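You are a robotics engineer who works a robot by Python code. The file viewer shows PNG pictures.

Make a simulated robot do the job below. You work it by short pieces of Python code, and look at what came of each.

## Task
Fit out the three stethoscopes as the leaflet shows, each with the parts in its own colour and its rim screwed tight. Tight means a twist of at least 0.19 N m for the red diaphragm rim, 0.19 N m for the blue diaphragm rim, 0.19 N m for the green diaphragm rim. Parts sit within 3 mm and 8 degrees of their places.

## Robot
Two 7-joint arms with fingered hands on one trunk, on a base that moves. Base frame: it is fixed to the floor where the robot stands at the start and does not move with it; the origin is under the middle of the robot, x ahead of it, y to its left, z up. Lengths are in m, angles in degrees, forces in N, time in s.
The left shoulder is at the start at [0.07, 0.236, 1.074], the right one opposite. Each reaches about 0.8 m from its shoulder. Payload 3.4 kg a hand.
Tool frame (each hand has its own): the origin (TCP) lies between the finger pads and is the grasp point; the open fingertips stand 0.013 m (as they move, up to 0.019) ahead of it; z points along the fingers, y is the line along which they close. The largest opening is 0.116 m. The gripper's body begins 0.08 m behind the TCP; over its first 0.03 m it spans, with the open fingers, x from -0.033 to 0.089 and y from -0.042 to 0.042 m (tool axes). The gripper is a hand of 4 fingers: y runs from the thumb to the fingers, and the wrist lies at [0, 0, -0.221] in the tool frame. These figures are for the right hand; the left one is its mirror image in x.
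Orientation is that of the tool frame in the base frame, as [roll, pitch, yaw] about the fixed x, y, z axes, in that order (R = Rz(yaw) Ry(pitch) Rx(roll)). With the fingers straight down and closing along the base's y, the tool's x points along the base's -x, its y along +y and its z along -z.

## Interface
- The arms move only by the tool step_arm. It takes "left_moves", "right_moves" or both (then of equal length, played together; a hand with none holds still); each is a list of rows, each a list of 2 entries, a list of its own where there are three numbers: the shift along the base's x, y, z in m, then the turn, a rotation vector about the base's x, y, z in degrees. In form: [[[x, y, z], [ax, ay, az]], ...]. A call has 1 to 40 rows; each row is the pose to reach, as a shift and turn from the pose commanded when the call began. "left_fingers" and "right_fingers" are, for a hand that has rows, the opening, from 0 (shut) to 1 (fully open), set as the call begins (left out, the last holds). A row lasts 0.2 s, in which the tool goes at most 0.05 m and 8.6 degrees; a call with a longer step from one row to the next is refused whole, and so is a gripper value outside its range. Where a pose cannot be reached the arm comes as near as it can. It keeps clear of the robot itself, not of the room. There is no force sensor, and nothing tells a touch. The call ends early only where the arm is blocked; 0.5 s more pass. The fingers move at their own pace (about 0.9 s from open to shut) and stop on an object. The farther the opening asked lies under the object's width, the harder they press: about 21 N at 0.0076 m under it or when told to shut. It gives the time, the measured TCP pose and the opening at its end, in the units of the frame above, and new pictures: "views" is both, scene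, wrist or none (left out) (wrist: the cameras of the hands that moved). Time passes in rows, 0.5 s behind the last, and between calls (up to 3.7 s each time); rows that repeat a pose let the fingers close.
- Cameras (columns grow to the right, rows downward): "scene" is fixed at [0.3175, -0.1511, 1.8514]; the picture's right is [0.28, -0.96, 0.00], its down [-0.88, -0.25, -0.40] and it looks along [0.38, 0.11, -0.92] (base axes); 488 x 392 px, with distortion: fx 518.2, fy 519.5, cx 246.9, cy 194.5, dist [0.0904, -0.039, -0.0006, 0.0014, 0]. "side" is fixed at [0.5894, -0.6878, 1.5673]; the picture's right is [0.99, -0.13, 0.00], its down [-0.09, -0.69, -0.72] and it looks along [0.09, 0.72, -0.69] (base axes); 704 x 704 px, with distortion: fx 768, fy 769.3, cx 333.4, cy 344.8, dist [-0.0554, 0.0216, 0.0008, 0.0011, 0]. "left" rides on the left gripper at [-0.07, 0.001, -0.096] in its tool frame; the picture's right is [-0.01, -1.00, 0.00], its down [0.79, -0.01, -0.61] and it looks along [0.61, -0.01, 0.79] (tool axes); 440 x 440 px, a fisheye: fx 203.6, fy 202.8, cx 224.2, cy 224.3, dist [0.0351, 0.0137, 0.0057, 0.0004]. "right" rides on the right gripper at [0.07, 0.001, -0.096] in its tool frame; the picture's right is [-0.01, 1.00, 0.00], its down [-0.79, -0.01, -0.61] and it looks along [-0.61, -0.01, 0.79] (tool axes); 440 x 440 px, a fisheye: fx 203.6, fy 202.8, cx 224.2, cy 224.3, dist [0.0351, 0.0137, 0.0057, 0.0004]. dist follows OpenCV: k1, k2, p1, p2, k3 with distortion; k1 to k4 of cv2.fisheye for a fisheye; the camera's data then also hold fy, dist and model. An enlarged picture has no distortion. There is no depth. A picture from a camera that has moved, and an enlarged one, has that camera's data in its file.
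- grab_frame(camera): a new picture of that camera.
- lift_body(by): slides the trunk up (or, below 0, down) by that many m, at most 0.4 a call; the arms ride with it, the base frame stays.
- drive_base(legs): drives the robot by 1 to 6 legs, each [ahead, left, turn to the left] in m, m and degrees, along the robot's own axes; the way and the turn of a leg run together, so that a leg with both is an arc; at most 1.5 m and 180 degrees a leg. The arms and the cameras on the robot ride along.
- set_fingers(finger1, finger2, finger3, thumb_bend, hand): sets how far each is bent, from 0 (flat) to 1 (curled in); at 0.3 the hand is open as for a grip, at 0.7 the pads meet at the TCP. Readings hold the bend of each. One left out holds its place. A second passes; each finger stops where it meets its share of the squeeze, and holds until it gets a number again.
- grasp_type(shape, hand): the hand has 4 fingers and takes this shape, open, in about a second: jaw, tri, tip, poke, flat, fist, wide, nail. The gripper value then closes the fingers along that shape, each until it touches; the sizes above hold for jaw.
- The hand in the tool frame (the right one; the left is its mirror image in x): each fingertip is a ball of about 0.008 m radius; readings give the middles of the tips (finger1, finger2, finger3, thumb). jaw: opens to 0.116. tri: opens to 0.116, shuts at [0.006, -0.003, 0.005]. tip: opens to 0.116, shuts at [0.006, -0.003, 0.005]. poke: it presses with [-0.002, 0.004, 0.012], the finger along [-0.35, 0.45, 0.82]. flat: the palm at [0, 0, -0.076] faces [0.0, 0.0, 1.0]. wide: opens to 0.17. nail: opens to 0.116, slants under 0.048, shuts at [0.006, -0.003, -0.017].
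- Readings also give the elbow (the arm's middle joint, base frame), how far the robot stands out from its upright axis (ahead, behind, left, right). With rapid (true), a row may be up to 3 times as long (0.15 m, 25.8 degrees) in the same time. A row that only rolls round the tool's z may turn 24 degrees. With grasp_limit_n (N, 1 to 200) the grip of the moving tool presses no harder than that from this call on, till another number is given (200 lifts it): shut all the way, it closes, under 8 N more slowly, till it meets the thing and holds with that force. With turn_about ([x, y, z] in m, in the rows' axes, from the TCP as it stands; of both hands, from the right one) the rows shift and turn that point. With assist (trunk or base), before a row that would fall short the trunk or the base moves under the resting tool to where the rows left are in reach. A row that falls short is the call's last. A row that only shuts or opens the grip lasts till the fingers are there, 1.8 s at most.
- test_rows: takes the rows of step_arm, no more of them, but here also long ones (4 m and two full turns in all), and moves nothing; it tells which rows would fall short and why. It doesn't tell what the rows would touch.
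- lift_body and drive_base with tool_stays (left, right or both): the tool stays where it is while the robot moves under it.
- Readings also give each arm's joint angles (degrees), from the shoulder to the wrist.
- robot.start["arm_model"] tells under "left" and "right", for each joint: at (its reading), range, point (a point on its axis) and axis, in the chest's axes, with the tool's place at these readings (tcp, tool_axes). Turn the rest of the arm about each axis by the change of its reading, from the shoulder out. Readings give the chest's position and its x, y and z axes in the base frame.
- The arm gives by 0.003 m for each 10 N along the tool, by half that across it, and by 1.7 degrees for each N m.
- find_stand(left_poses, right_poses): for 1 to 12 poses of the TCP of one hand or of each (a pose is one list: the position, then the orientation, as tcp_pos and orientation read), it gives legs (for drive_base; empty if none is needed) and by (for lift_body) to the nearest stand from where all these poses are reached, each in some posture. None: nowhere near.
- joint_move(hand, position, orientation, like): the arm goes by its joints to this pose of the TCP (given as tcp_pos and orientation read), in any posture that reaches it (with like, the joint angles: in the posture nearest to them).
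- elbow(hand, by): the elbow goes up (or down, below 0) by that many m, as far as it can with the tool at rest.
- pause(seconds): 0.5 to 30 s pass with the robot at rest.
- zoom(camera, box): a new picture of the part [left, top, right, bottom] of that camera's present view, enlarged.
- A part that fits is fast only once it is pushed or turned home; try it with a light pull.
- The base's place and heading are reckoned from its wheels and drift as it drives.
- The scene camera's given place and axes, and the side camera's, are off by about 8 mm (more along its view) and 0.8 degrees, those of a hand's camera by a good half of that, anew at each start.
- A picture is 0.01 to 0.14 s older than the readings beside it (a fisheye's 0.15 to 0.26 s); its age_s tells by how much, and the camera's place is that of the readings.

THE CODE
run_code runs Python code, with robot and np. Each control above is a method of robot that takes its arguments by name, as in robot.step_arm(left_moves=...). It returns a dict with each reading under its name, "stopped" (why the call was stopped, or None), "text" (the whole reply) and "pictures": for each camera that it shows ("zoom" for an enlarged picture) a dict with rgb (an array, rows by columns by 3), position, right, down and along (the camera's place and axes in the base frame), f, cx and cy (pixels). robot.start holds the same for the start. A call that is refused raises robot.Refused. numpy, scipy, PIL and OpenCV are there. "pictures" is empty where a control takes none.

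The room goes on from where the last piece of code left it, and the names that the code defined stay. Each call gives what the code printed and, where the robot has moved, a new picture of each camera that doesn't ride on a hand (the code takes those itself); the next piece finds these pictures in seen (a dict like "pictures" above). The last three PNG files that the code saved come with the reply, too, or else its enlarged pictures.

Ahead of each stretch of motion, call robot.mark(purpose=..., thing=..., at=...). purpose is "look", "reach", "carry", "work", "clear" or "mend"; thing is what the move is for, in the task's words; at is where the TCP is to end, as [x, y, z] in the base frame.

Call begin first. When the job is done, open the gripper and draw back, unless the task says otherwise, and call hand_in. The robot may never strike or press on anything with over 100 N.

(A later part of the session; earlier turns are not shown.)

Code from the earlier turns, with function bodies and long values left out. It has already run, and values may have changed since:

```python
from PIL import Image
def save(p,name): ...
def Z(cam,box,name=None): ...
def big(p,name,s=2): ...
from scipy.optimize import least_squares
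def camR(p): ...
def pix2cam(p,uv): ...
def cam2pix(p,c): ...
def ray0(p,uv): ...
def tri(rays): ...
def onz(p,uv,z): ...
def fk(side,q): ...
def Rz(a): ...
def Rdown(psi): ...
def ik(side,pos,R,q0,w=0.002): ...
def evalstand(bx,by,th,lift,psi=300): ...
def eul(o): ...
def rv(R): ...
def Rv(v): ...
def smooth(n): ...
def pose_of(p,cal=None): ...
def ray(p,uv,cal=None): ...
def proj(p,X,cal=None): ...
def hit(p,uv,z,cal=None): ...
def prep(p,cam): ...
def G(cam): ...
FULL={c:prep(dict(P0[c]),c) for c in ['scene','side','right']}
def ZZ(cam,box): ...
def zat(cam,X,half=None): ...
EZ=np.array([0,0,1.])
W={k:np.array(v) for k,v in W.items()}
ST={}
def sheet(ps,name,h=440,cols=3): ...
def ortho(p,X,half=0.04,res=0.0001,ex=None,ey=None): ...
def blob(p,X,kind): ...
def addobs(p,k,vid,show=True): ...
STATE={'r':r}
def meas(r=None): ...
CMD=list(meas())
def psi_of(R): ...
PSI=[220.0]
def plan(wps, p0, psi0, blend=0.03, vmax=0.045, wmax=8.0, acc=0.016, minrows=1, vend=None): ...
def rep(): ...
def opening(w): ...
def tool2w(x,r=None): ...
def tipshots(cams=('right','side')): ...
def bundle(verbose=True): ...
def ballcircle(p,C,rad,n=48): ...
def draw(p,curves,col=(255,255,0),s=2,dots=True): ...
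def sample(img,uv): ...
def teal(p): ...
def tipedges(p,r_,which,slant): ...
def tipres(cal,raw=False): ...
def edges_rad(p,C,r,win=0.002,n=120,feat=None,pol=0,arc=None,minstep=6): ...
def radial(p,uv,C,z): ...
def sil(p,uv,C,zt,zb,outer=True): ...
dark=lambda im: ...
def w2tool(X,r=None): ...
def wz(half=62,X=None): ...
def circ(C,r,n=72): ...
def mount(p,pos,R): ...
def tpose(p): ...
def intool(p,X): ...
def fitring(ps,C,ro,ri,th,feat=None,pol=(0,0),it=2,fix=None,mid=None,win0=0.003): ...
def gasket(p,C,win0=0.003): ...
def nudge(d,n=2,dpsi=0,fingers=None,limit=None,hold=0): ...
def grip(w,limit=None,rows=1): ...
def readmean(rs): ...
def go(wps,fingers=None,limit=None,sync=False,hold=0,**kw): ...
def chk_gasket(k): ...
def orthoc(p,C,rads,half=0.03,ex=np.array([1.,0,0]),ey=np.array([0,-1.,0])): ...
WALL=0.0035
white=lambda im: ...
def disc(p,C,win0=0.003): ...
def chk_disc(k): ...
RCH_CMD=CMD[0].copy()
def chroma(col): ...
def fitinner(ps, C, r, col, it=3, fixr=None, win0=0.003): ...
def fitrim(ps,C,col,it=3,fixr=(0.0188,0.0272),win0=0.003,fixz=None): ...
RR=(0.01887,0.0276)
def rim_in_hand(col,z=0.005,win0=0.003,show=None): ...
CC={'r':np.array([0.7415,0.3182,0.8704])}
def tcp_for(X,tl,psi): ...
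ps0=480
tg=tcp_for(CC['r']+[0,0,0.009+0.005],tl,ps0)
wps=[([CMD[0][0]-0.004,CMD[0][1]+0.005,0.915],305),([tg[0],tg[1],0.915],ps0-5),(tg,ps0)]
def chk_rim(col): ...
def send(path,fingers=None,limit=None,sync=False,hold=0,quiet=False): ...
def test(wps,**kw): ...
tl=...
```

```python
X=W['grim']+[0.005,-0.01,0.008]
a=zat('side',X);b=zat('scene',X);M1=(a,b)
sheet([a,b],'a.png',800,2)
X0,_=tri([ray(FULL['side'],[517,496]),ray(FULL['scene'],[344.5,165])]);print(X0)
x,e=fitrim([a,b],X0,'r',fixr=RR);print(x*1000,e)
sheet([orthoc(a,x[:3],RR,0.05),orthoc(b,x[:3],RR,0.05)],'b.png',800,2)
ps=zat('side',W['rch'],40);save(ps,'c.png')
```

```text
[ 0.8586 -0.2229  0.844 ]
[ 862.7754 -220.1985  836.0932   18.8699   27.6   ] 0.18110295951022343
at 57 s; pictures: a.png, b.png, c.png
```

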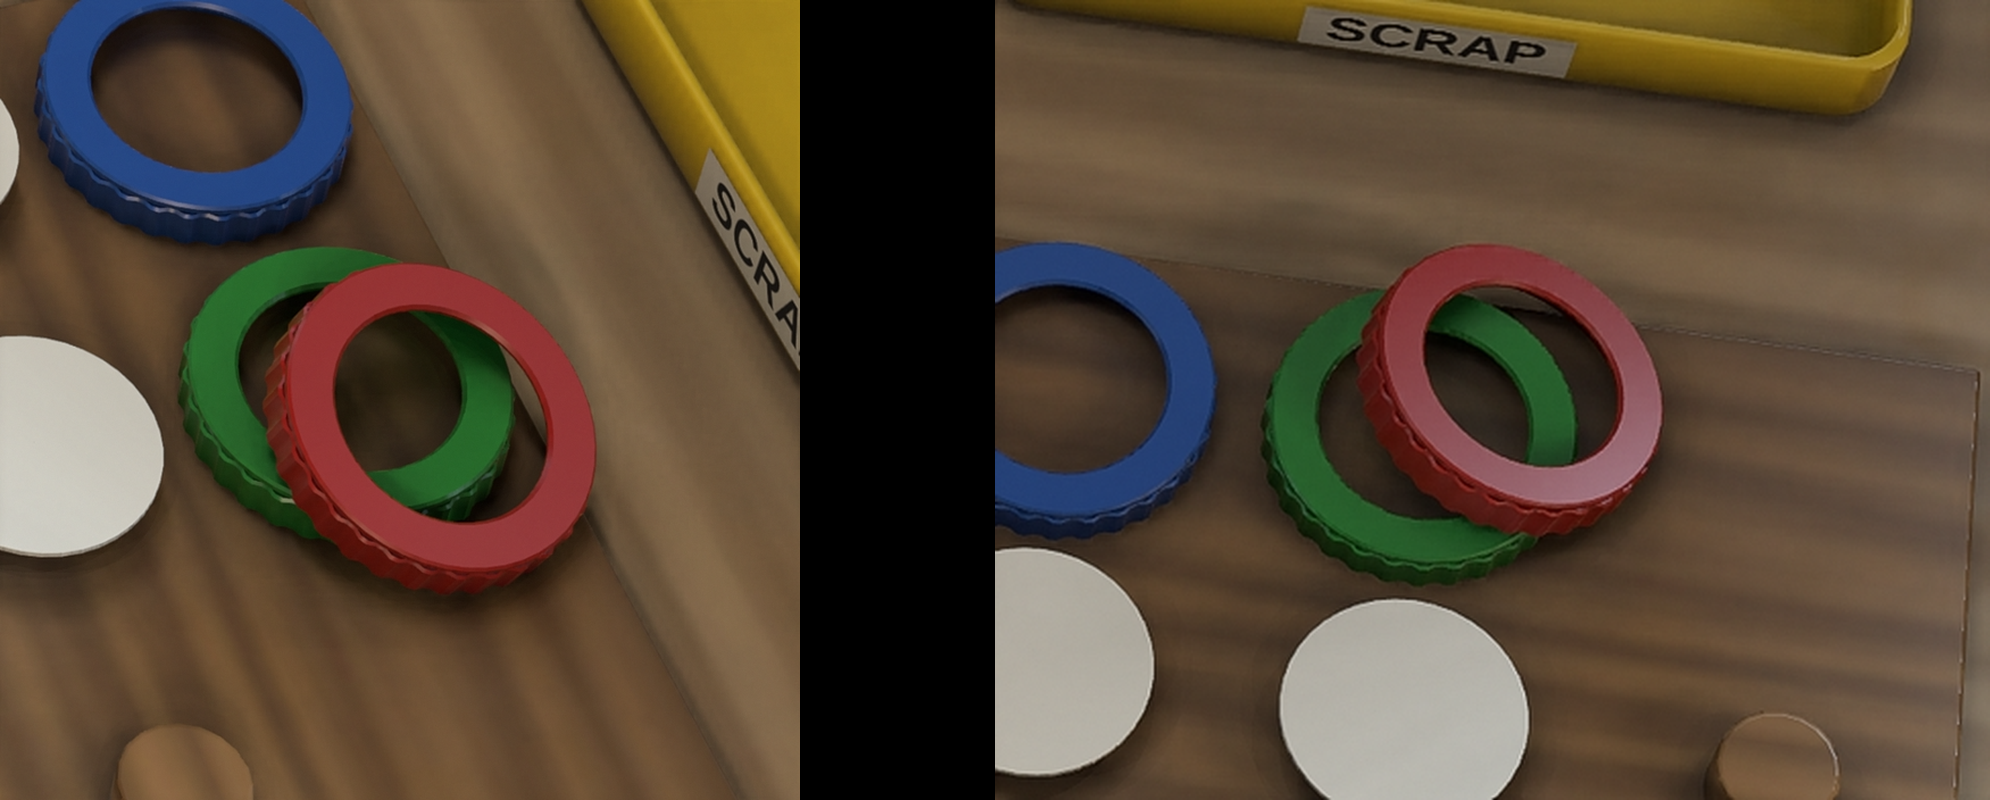

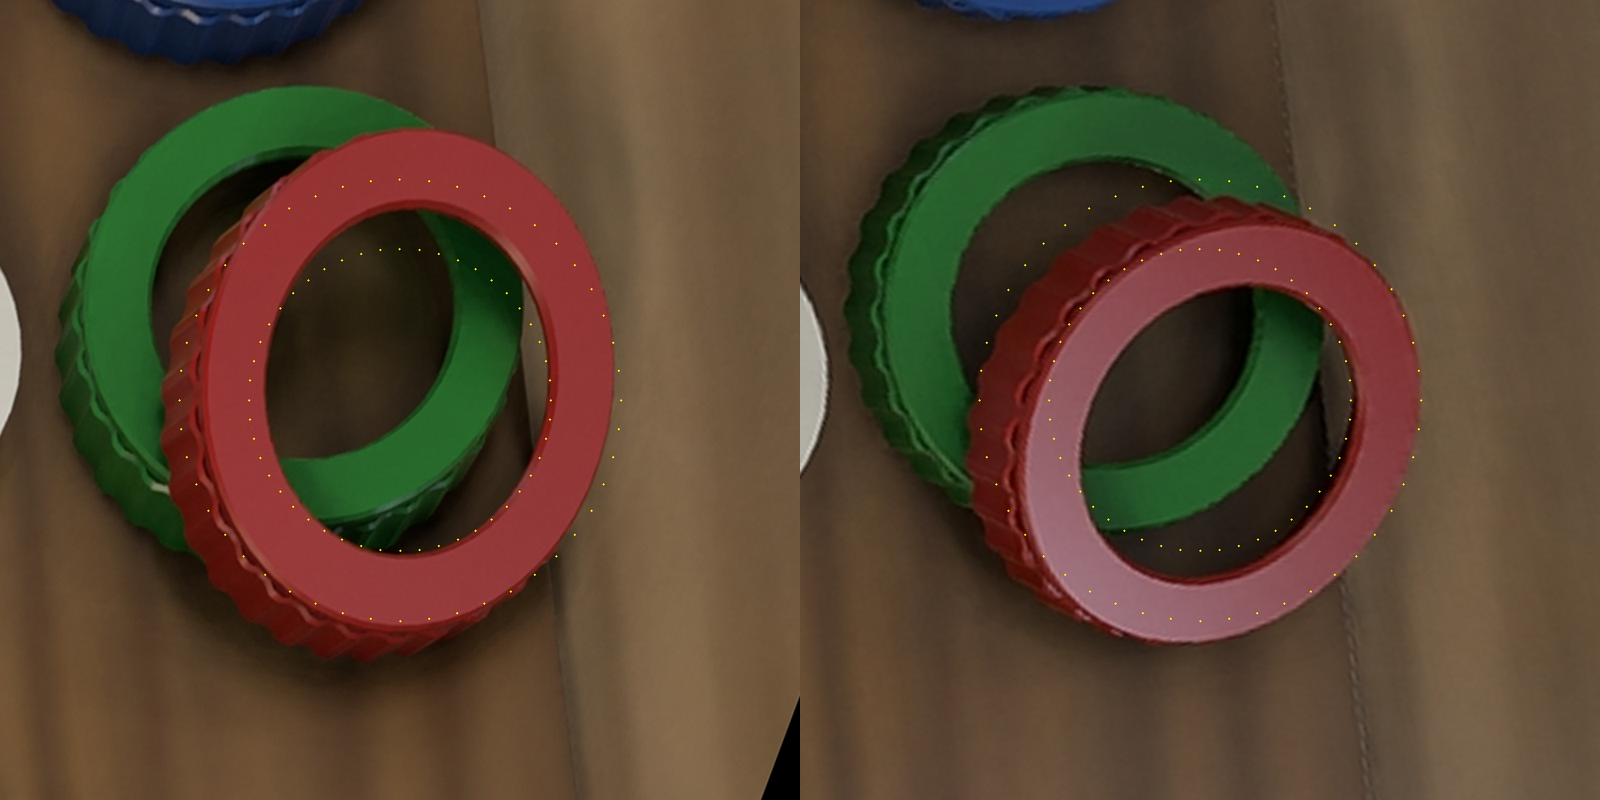

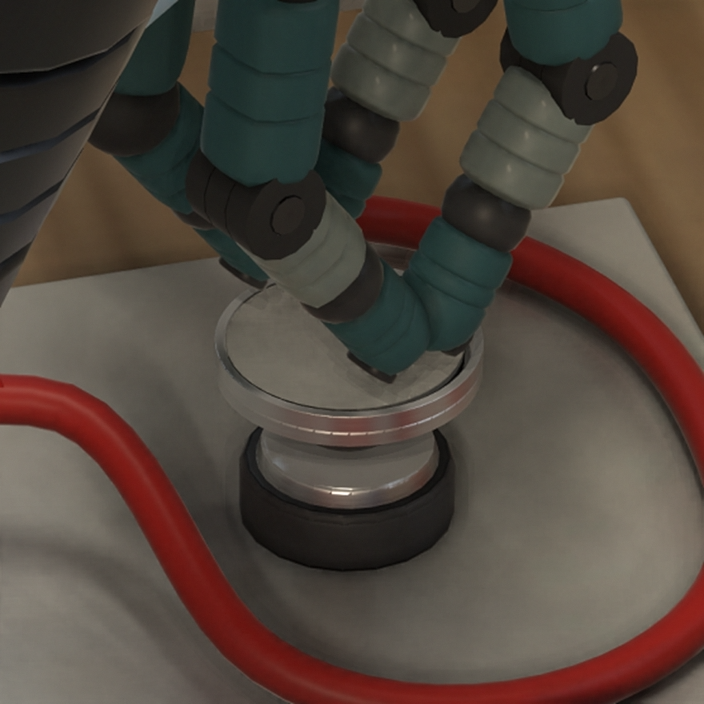

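```python
def tiltR(t): return Rv([t[0],t[1],0])
def rebase(p,C,Rp):
    # the same picture, seen from a frame in which the given plane is level (origin kept at C)
    q=dict(p); q['o0']=C+(p['o0']-C)@Rp; q['R0']=Rp.T@p['R0']; return q
def fitrim5(ps,C,t,col,it=4,win0=0.003):
    x=np.r_[C,np.radians(t)*0.03]
    for i in range(it):
        Rp=tiltR(np.degrees(x[3:]/0.03));E=[]
        for p in ps:
            q=rebase(p,x[:3],Rp);o=pose_of(q)[0];az=np.degrees(np.arctan2(o[1]-x[1],o[0]-x[0]));w=win0 if i<2 else 0.001
            E.append((p,edges_rad(q,x[:3],RR[0],w,feat=chroma(col),pol=1,arc=lambda t:np.abs((t-az+180)%360-180)<90),
                        edges_rad(q,x[:3],RR[1],w,feat=chroma(col),pol=-1,arc=lambda t:np.abs((t-az+180)%360-180)>115)))
        x0=x.copy()
        def f(x):
            Rp=tiltR(np.degrees(x[3:]/0.03));rs=[]
            for p,a,b in E:
                q=rebase(p,x[:3],Rp);rs+=[radial(q,a,x,x[2])-RR[0],radial(q,b,x,x[2])-RR[1]]
            r_=np.concatenate(rs)*1000;k=0.5 if i<2 else 0.15; return np.r_[np.sign(r_)*k*np.sqrt(np.log1p((r_/k)**2)),(x-x0)*10]
        s=least_squares(f,x,x_scale=0.001);x=s.x
    return x[:3],np.degrees(x[3:]/0.03),np.median(np.abs(s.fun))
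Cr,tr,e=fitrim5(M1,X0+[0.001,0,0],[12,11],'r');print(Cr,tr,np.linalg.norm(tr),e)
def tcirc(C,r,Rp,n=48): return C+(circ([0,0,0],r,n))@Rp.T
sheet([draw(p,[tcirc(Cr,r,tiltR(tr)) for r in RR]) for p in M1],'a.png',800,2)
xg,e=fitrim(list(M1),W['grim'],'g',fixr=RR);print('green',xg*1000,e)
n=tiltR(tr)@EZ; az=np.degrees(np.arctan2(n[1],n[0]))%360;print('downhill',az)
for psi in (az-10,az,az+10):
  for depth in (0.002,0.003,0.004):
    R=tiltR(tr)@Rdown(psi); out=[]
    for y in (0.036,0.029):
      for sx,sy in [(1,1),(-1,1),(-1,-1),(1,-1)]:
        B=Cr+R@np.array([0.019*sx,y*sy,depth]); dh=max(np.linalg.norm(B[:2]-W['grim'][:2])-0.0277,0)
        out.append('%.1f/%.1f'%((B[2]-0.828-0.008)*1000,(np.hypot(dh,max(B[2]-0.838,0))-0.008)*1000))
    print(round(psi),depth,out)
```

```text
[ 0.8603 -0.2241  0.8455] [13.5737 10.4484] 17.129318245401574 0.0508332350638389
green [ 850.3146 -209.3071  837.1572   18.8701   27.6001] 0.0548202071660977
downhill 307.58726145951823
298 0.002 ['4.0/12.7', '15.0/6.0', '11.3/6.7', '0.3/16.2', '3.6/8.2', '14.6/4.6', '11.7/2.6', '0.6/11.3']
298 0.003 ['3.0/12.5', '14.0/5.1', '10.3/6.1', '-0.7/16.0', '2.6/7.9', '13.7/3.7', '10.7/1.7', '-0.3/11.0']
298 0.004 ['2.0/12.3', '13.1/4.3', '9.4/5.5', '-1.6/15.8', '1.7/7.7', '12.7/2.7', '9.7/0.9', '-1.3/10.8']
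308 0.002 ['2.0/14.6', '13.2/6.0', '13.2/6.0', '2.0/14.5', '2.0/9.8', '13.2/3.3', '13.2/3.3', '2.0/9.8']
308 0.003 ['1.1/14.4', '12.3/5.2', '12.3/5.2', '1.1/14.3', '1.1/9.6', '12.3/2.4', '12.3/2.4', '1.1/9.6']
308 0.004 ['0.1/14.2', '11.3/4.5', '11.3/4.5', '0.1/14.1', '0.1/9.4', '11.3/1.4', '11.3/1.4', '0.1/9.3']
318 0.002 ['0.3/16.3', '11.3/6.7', '15.0/6.0', '4.0/12.7', '0.6/11.3', '11.7/2.6', '14.6/4.6', '3.6/8.1']
318 0.003 ['-0.7/16.0', '10.3/6.1', '14.0/5.1', '3.0/12.4', '-0.3/11.1', '10.7/1.7', '13.7/3.7', '2.6/7.8']
318 0.004 ['-1.6/15.8', '9.4/5.5', '13.1/4.3', '2.0/12.2', '-1.3/10.8', '9.7/0.9', '12.7/2.7', '1.7/7.6']
at 57 s; pictures: a.png
```

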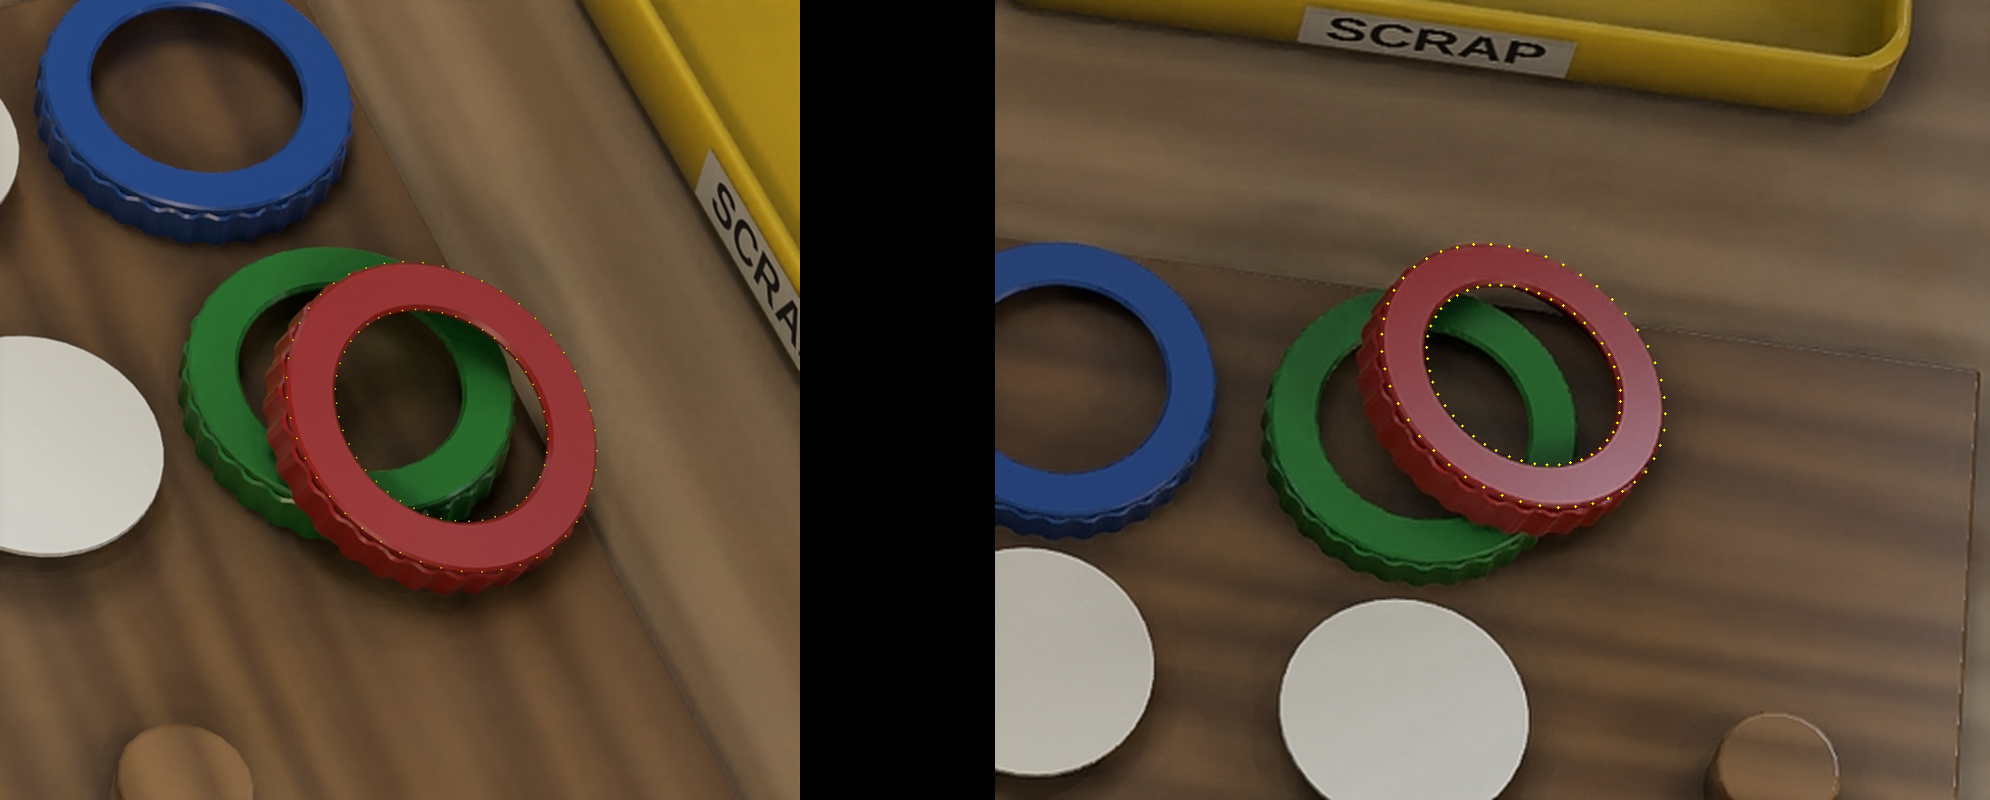

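```python
TILT=[np.zeros(2)]
def Rof(psi,t): return tiltR(t)@Rdown(psi)
def plan(wps,p0,psi0,blend=0.03,vmax=0.045,wmax=8.0,acc=0.016,minrows=1,vend=None):
    P=[np.r_[p0,psi0,TILT[0]]]+[np.r_[w[0],w[1],w[2] if len(w)>2 else [0,0]] for w in wps]
    k=vmax/wmax; sc=np.array([1,1,1,k,k,k]); Q=[p*sc for p in P]; pts=[Q[0]]
    for i in range(1,len(Q)-1):
        a,b,c=Q[i-1],Q[i],Q[i+1]; la,lc=np.linalg.norm(b-a),np.linalg.norm(c-b)
        if la<1e-6 or lc<1e-6: pts.append(b);continue
        s=b+(a-b)*min(blend,la*0.5)/la; e=b+(c-b)*min(blend,lc*0.5)/lc
        pts+= [(1-t)**2*s+2*t*(1-t)*b+t*t*e for t in np.linspace(0,1,12)]
    pts.append(Q[-1]); pts=np.array(pts); D_=np.diff(pts,axis=0)
    dl=np.maximum(np.linalg.norm(D_[:,:3],axis=1),np.linalg.norm(D_[:,3:],axis=1)); s=np.r_[0,np.cumsum(dl)]; Lt=s[-1]
    ae=acc if vend is None else vend
    n=max(1,minrows)
    while True:
        v=np.minimum(vmax,np.minimum(acc*np.arange(1,n+1),ae*np.arange(n,0,-1)))
        if v.sum()>=Lt: break
        n+=1
    ss=np.cumsum(v)*Lt/v.sum()
    out=np.array([np.interp(ss,s,pts[:,j]) for j in range(6)]).T/sc
    return [(o[:3],o[3],o[4:]) for o in out]
def mkrows(chunk):
    rows=[];prev=np.zeros(3)
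    for c in chunk:
        t=c[2] if len(c)>2 else TILT[0]
        if np.allclose(t,0) and np.allclose(TILT[0],0): v=np.array([0,0,c[1]-PSI[0]],float)
        else:
            v=rv(Rof(c[1],t)@CMD[1].T); nv=np.linalg.norm(v)
            if nv>1e-6:
                alt=v-360*v/nv
                if np.linalg.norm(alt-prev)<np.linalg.norm(v-prev): v=alt
        prev=v; rows.append([(np.array(c[0])-CMD[0]).tolist(),v.tolist()])
    return rows
def send(path,fingers=None,limit=None,sync=False,hold=0,quiet=False):
    path=list(path)+[path[-1]]*hold; res=None
    while path:
        chunk,path=path[:40],path[40:]; kw={}
        if fingers is not None: kw['right_fingers']=float(fingers)
        if limit is not None: kw['grasp_limit_n']=limit
        res=robot.step_arm(right_moves=mkrows(chunk),**kw); STATE['r']=res; c=chunk[-1]
        if len(c)>2: TILT[0]=np.array(c[2],float)
        CMD[0],CMD[1]=np.array(c[0]),Rof(c[1],TILT[0]); PSI[0]=c[1]
        if res['stopped']: print('STOPPED',res['stopped'],res['text']);break
    if not quiet: rep()
    return res
def test(wps,**kw):
    pth=plan(wps,CMD[0],PSI[0],**kw)[:40]
    t=robot.test_rows(right_moves=mkrows(pth))['text'];print(len(pth),t.split('\nright fingertips')[0]); return t.startswith('every row')
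OFFT=np.array([0.0005,0.0002,0.0018])   # commanded minus true, at the tray
psi=307.6; Rg=Rof(psi,tr); nrm=tiltR(tr)@EZ
tg=Cr-Rg@np.array([0,0,0.002])+OFFT
robot.mark(purpose='mend',thing='red diaphragm rim, fallen on the green rim',at=tg.tolist())
wps=[(CMD[0]+[0,0,0.028],475),([0.80,-0.03,0.915],370,tr*0.3),(tg+nrm*0.045,psi,tr),(tg+nrm*0.006,psi,tr)]
if test(wps):
    go(wps,fingers=opening(0.056),vend=0.006)
    p=wz(72);C2,t2,e=fitrim5([p],Cr,tr,'r');print(C2,t2,e,intool(p,C2)*1000)
    Image.fromarray(draw(p,[tcirc(C2,r,tiltR(t2)) for r in RR])).save('a.png');save(zat('side',Cr),'b.png')
```

```text
25 every row is in reach
t 62.5 tcp [ 0.8607 -0.225   0.8519] err mm [-1.5  0.7 -3.1] rot [-0.32  0.36 -0.25] w 0.0558 q [ 35.  77. -50.  43. -73.  84. -39.] elb [ 0.61 -0.25  1.15]
[ 0.8592 -0.2233  0.843 ] [14.4384 10.0016] 0.04892458654580749 [ 0.3641 -0.191  10.4559]
at 62 s; pictures: scene, side, a.png, b.png
```

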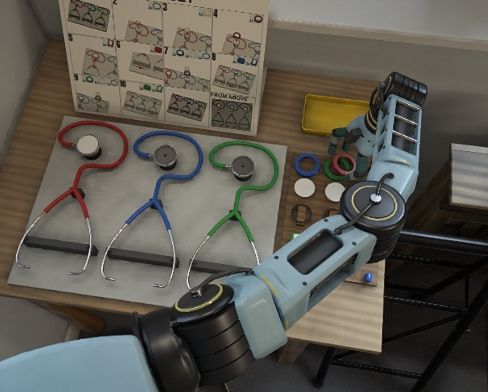

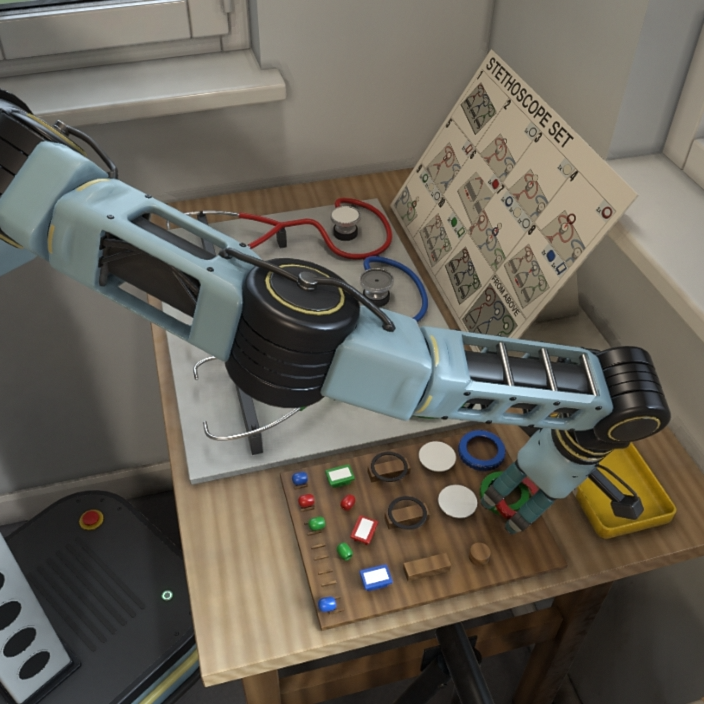

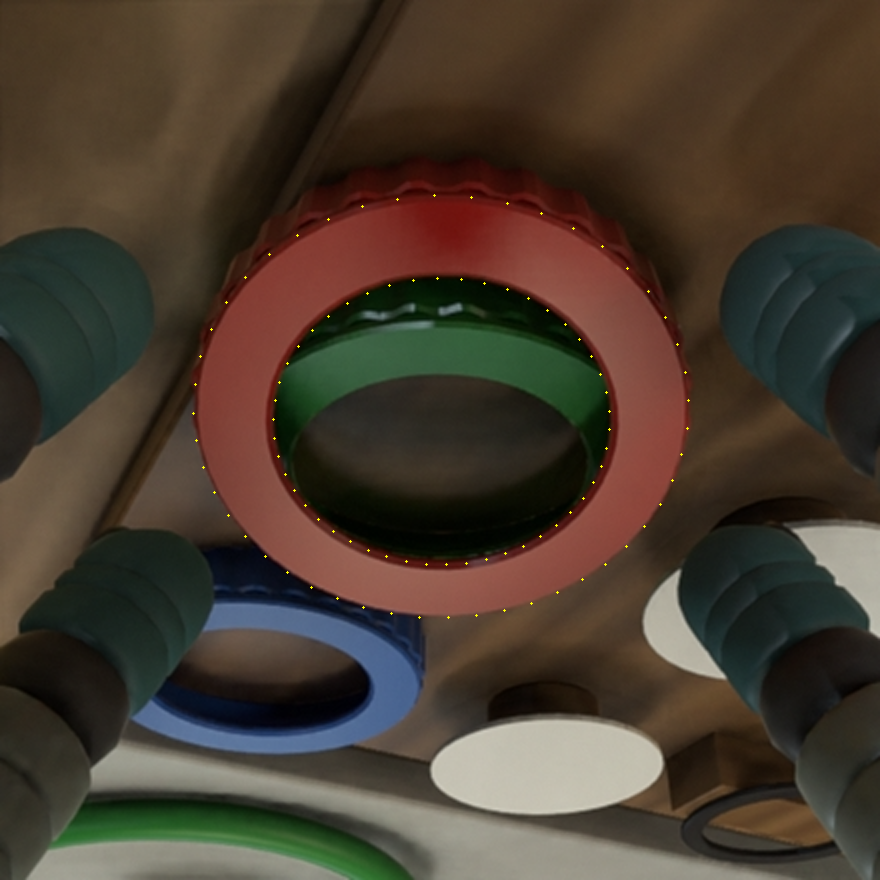

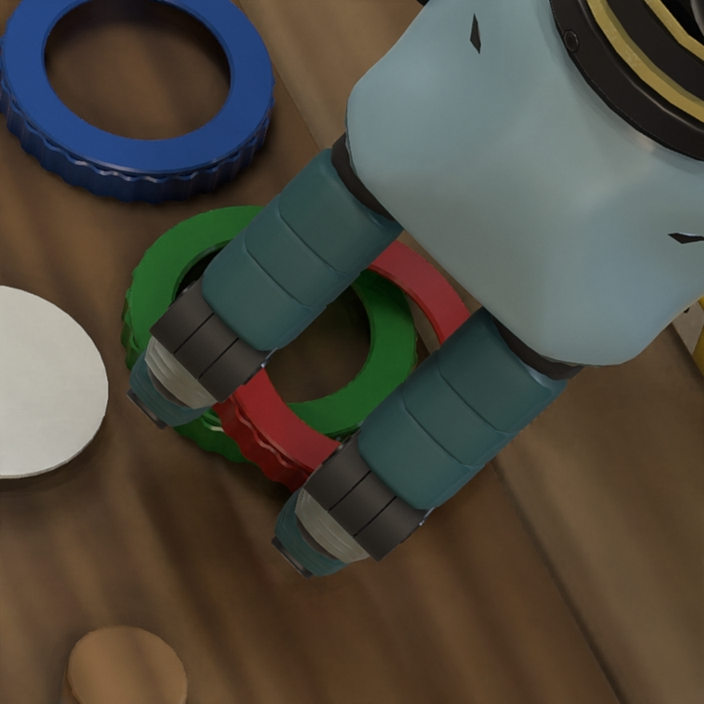

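```python
def rim5(col,z,show=None,win0=0.003):
    p=wz(72);t,R=tpose(p);tl0=rv(R@Rdown(psi_of(R)).T)[:2]
    C2,t2,e=fitrim5([p],t+R@np.array([0,0,z]),tl0,col,win0=win0);tl=intool(p,C2);nt=(tiltR(t2)@EZ)@R
    print('rim tool',(tl*1000).round(2),'normal in tool (deg)',np.degrees(nt[:2]).round(1),'res %.2f'%e)
    if show: Image.fromarray(draw(p,[tcirc(C2,r,tiltR(t2)) for r in RR])).save(show)
    return p,C2,tl,nt
nudge(CMD[1]@np.array([0.0003,-0.0002,0.0085]),n=3)
p,C2,tl,nt=rim5('r',0.002)
grip(0,8)
p,C2,tl,nt=rim5('r',tl[2])
nudge(nrm*0.005,n=2);print(np.array(STATE['r']['right_fingertips'])*1000)
p,C2,tl,nt=rim5('r',tl[2],'a.png')
```

```text
t 63.5 tcp [ 0.8601 -0.2238  0.8479] err mm [-1.   0.1  1.1] rot [-0.67  0.33 -0.1 ] w 0.0558 q [ 35.  76. -50.  42. -74.  83. -39.] elb [ 0.61 -0.25  1.15]
rim tool [-0.04 -0.29  2.48] normal in tool (deg) [0.7 1.2] res 0.05
t 64.8 tcp [ 0.8591 -0.2248  0.8471] err mm [-2.  -0.9  0.3] rot [-0.67  0.34 -0.3 ] w 0.0408 q [ 35.  76. -50.  42. -74.  83. -39.] elb [ 0.61 -0.25  1.15]
[[ 17.9  31.2   4.4]
 [-18.7  29.2   5.5]
 [-18.7 -27.9   4. ]
 [ 19.4 -26.8   3.6]] None
rim tool [0.05 1.28 2.28] normal in tool (deg) [0.7 2.5] res 0.05
t 65.8 tcp [ 0.8606 -0.2237  0.8501] err mm [-1.4  1.3 -1.5] rot [-0.36  0.09 -0.31] w 0.0408 q [ 34.  77. -50.  43. -73.  83. -39.] elb [ 0.61 -0.25  1.15]
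[[ 18.6  29.8   4.2]
 [-18.7  29.2   5.5]
 [-18.7 -26.4   4.2]
 [ 19.4 -26.8   3.6]]
rim tool [0.34 1.47 1.77] normal in tool (deg) [0.3 1.9] res 0.05
at 66 s; pictures: scene, side, a.png
```

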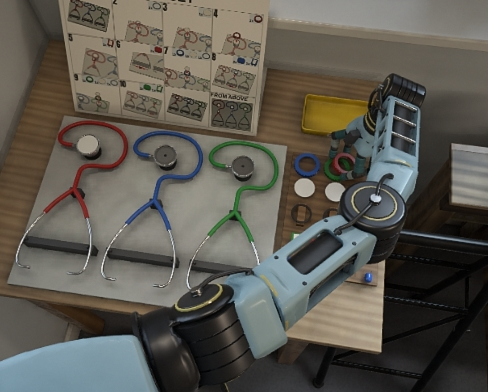

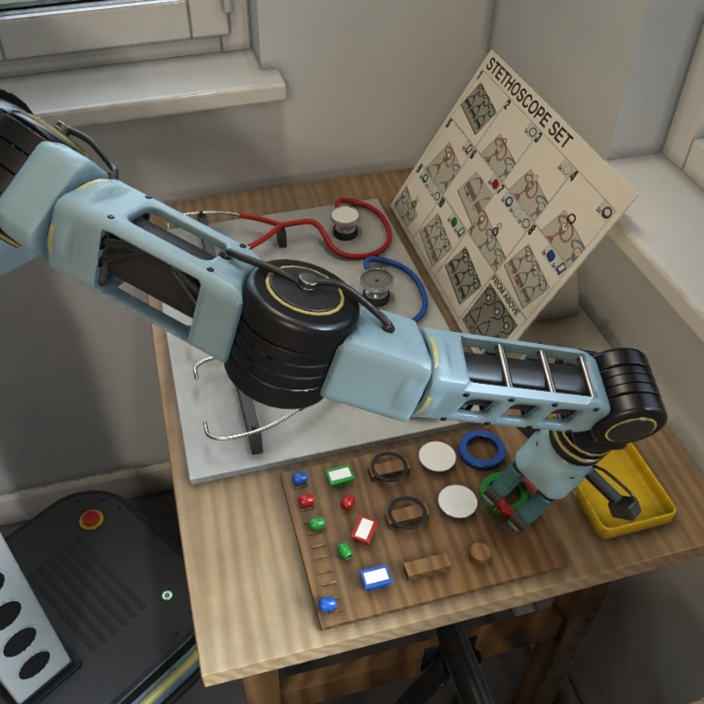

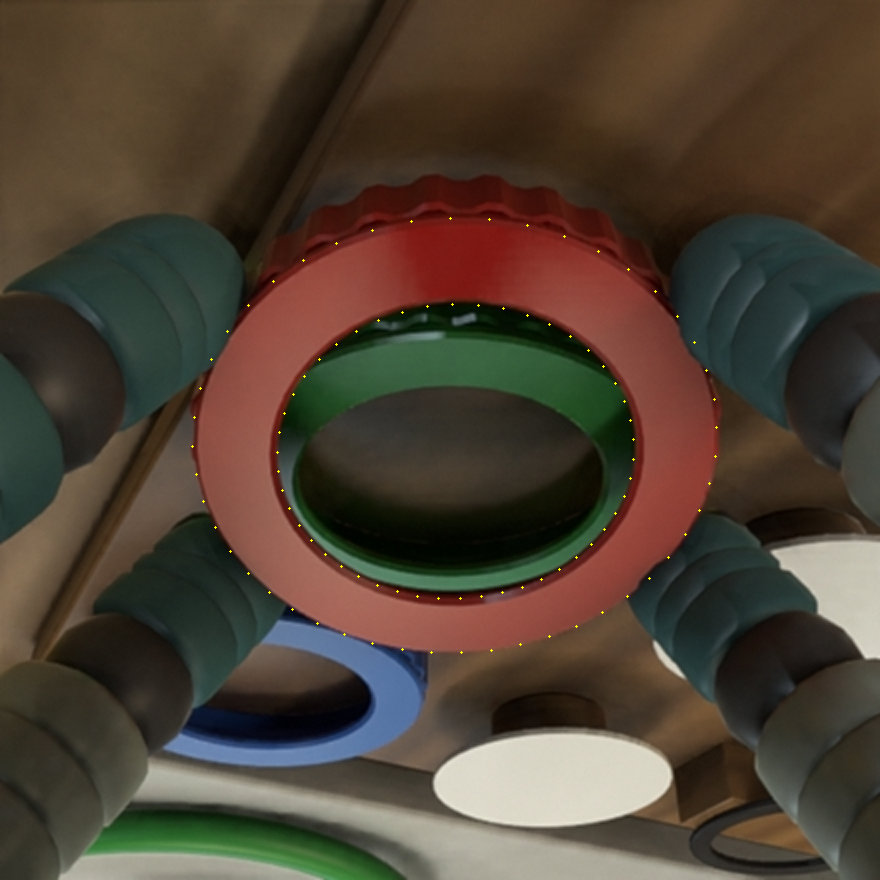

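```python
robot.mark(purpose='carry',thing='red diaphragm rim to the red chestpiece',at=(CC['r']+[0,0,0.016]).tolist())
go([(CMD[0]+[0,0,0.018],psi+8,tr*0.3)],acc=0.01)
print(np.array(STATE['r']['right_fingertips'])*1000)
p,C2,tl,nt=rim5('r',tl[2],'a.png')
```

```text
t 67.2 tcp [ 0.8613 -0.2242  0.8687] err mm [-0.7  0.8 -0.9] rot [-0.01  0.16 -0.12] w 0.0408 q [ 28.  90. -52.  66. -75.  70. -33.] elb [ 0.59 -0.28  1.2 ]
[[ 18.6  29.8   4.2]
 [-18.7  29.2   5.5]
 [-18.7 -26.4   4.2]
 [ 19.4 -26.8   3.6]]
rim tool [1.24 1.57 0.94] normal in tool (deg) [-0.2  1.9] res 0.05
at 67 s; pictures: scene, side, a.png
```

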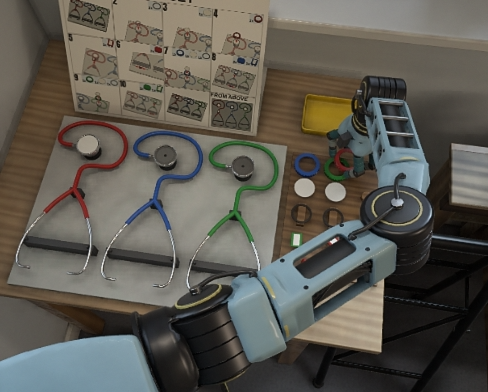

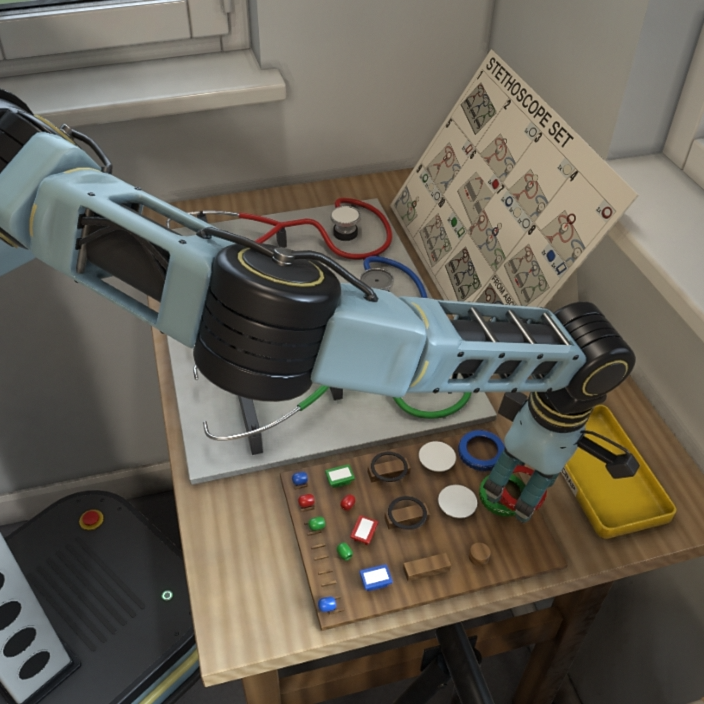

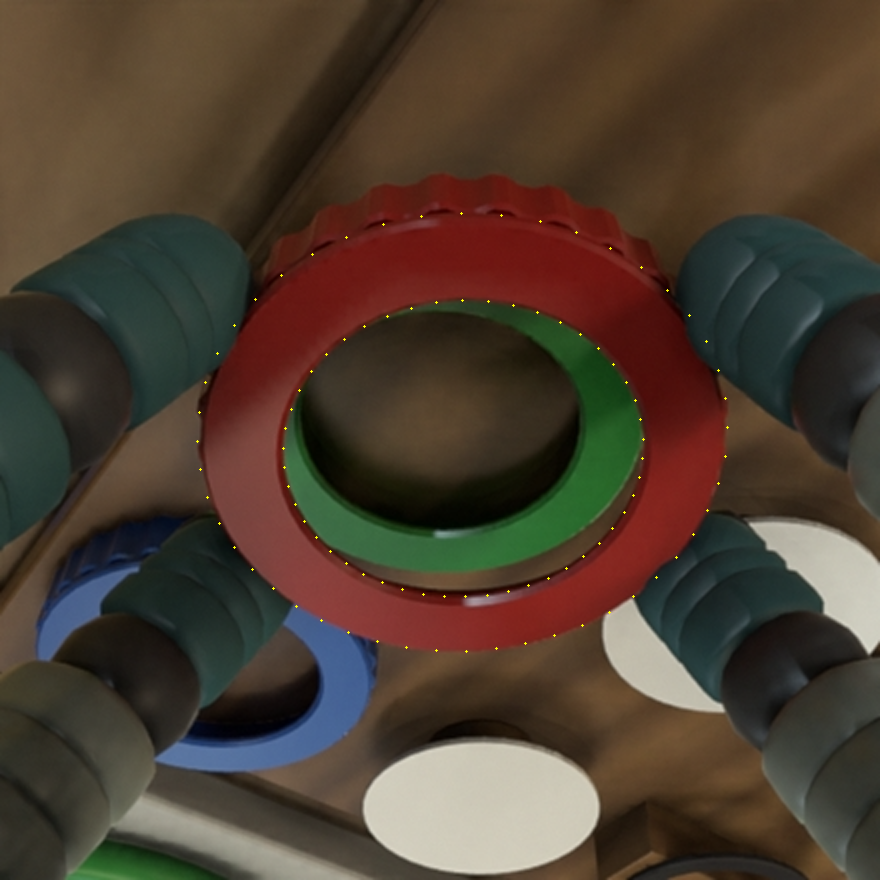

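```python
def level_t(nt,psi):
    # tool tilt (base x,y, degrees) that makes the held part's normal nt (tool axes) vertical
    n=Rdown(psi)@np.array(nt); a=np.cross(n,EZ); return np.degrees(a[:2]/max(np.linalg.norm(a),1e-9)*np.arcsin(np.linalg.norm(a)))
def held_pose(X,tl,nt,psi):
    t=level_t(nt,psi); return (np.array(X)-Rof(psi,t)@np.array(tl),psi,t)
tl=np.array([0.0007,0.0015,0.0015]); nt=np.array([0,np.radians(1.9),-1.]);nt/=np.linalg.norm(nt)
w1=held_pose(CC['r']+[0,0,0.015],tl,nt,480)
wps=[([CMD[0][0]-0.008,CMD[0][1]+0.02,0.912],330,[0,0]),(np.r_[w1[0][:2],0.912],476,w1[2]),w1]
def chk_rim(col,z):
    p,C2,tl,nt=rim5(col,z,win0=0.002); n=tpose(p)[1]@nt; print('world normal deg',np.degrees(n[:2]).round(1))
    k=col+'ch'; ps=zat('side',W[k],40); sc=zat('scene',W[k],28)
    sheet([p,ps,sc],'a.png',620,3)
    return p,C2,tl,nt,ps,sc
if test(wps,acc=0.012):
    go(wps,acc=0.012,vend=0.007); p,C2,tl2,nt2,ps,sc=chk_rim('r',0.0015)
```

```text
24 every row is in reach
t 73.2 tcp [0.7397 0.3168 0.8851] err mm [-0.8 -0.  -1.7] rot [-0.04 -0.14 -0.3 ] w 0.0407 q [  67.   17.  -66.   56. -119.   89. -136.] elb [0.62 0.03 1.12]
rim tool [2.49 1.49 0.06] normal in tool (deg) [-1.1  0.9] res 0.06
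world normal deg [-0.4 -1.5]
at 73 s; pictures: scene, side
```

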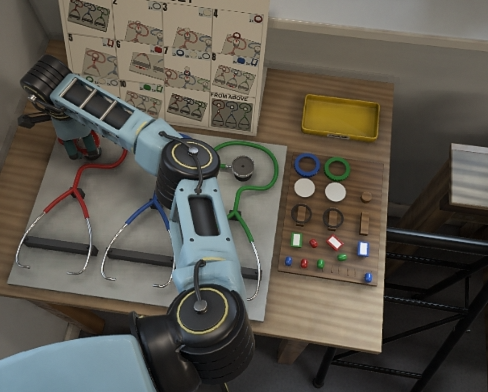

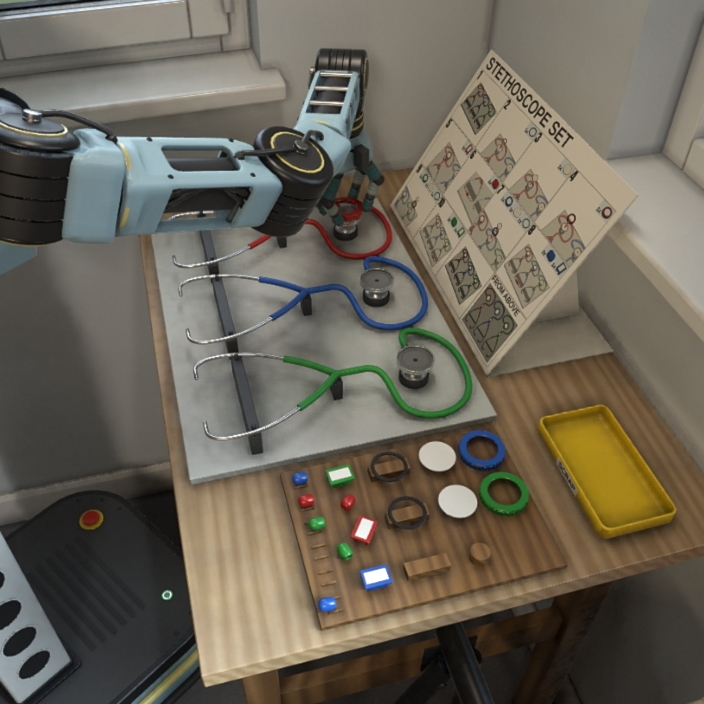

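```python
sheet([draw(p,[tcirc(C2,r,np.eye(3)) for r in RR]),ps,sc],'a.png',700,2)
```

```text
at 73 s; pictures: a.png
```

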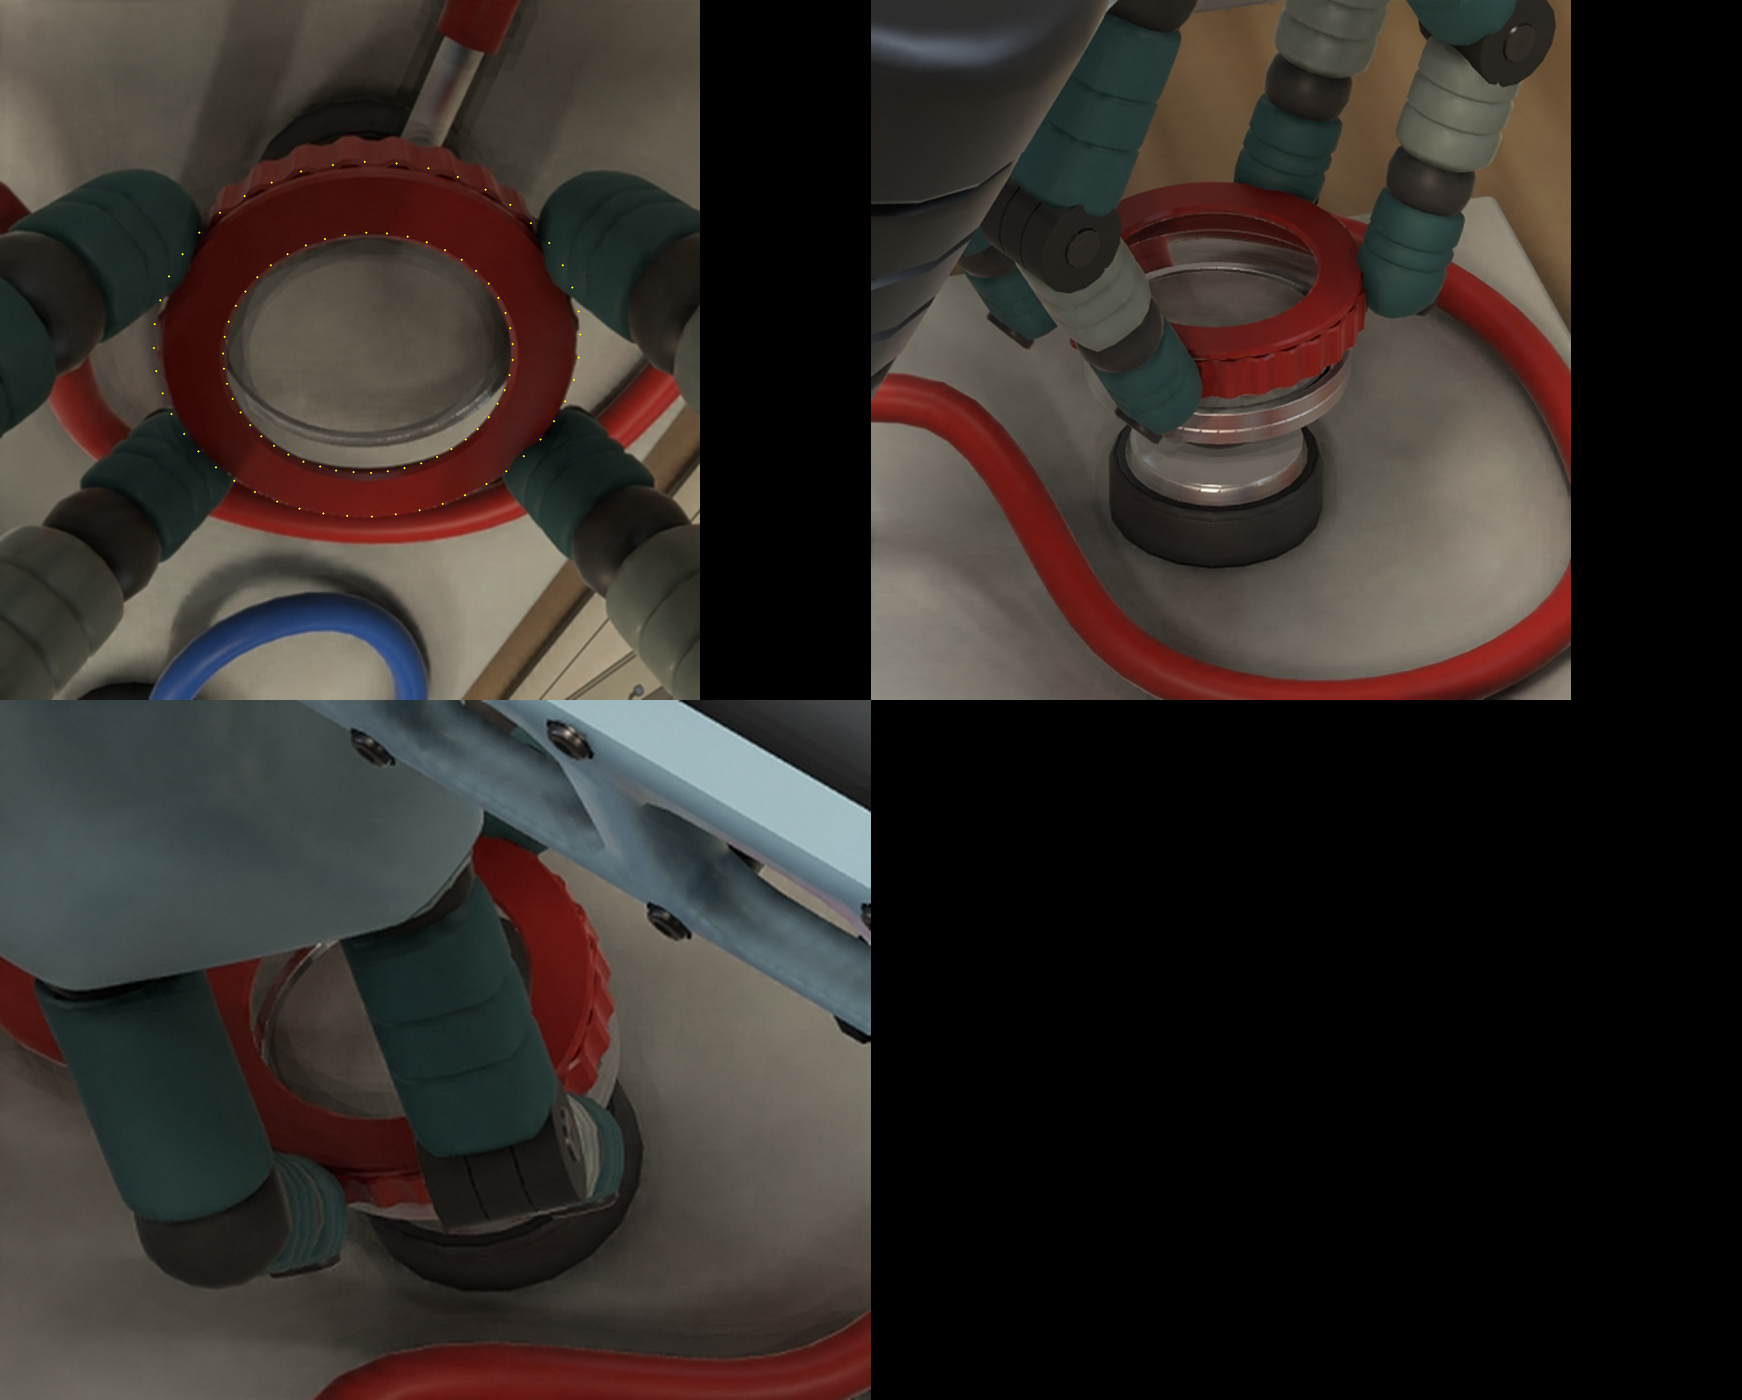

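```python
def chroma(col):
    i={'r':0,'g':1,'b':2}[col]
    return lambda im: 1.5*im[...,i]-0.5*im.sum(2)
for k in ['rrim','grim','brim']:
    x,e=fitrim([ST[k,'side'],ST[k,'scene']],np.r_[W[k][:2],0.838],k[0],fixr=None);print(k,x*1000,e)
X=W['rch']+[0,0,0.0035+0.014]
x,e=fitrim([ps,sc],X,'r',fixr=None,win0=0.002);print('static',(x[:3]-W['rch'])*1000,x[3:]*1000,e)
xh,e=fitrim([p],C2,'r',fixr=None,fixz=tpose(p)[0][2]-0.0015,win0=0.002);print('hand',xh*1000,e,intool(p,xh[:3])*1000)
sheet([orthoc(ps,x[:3],RR,0.04),orthoc(sc,x[:3],RR,0.04),orthoc(p,xh[:3],RR,0.04),orthoc(p,xh[:3]-[0,0,x[2]-W['rch'][2]-WALL],(0.0218,0.0244),0.04)],'a.png',800,2)
```

```text
rrim [ 857.7853 -275.7073  837.1158   19.0239   27.5459] 0.047001285807176815
grim [ 849.642  -210.141   837.0988   19.046    27.5041] 0.04592830685854139
brim [ 841.5009 -144.5972  837.1282   19.0066   27.5215] 0.047376725367995774
static [-1.0525  0.8681 18.0031] [19.0406 28.0272] 0.04838716726140542
hand [740.7553 319.168  883.609   18.8994  27.6037] 0.053676825225106695 [1.1572 1.5435 1.5534]
at 73 s; pictures: a.png
```

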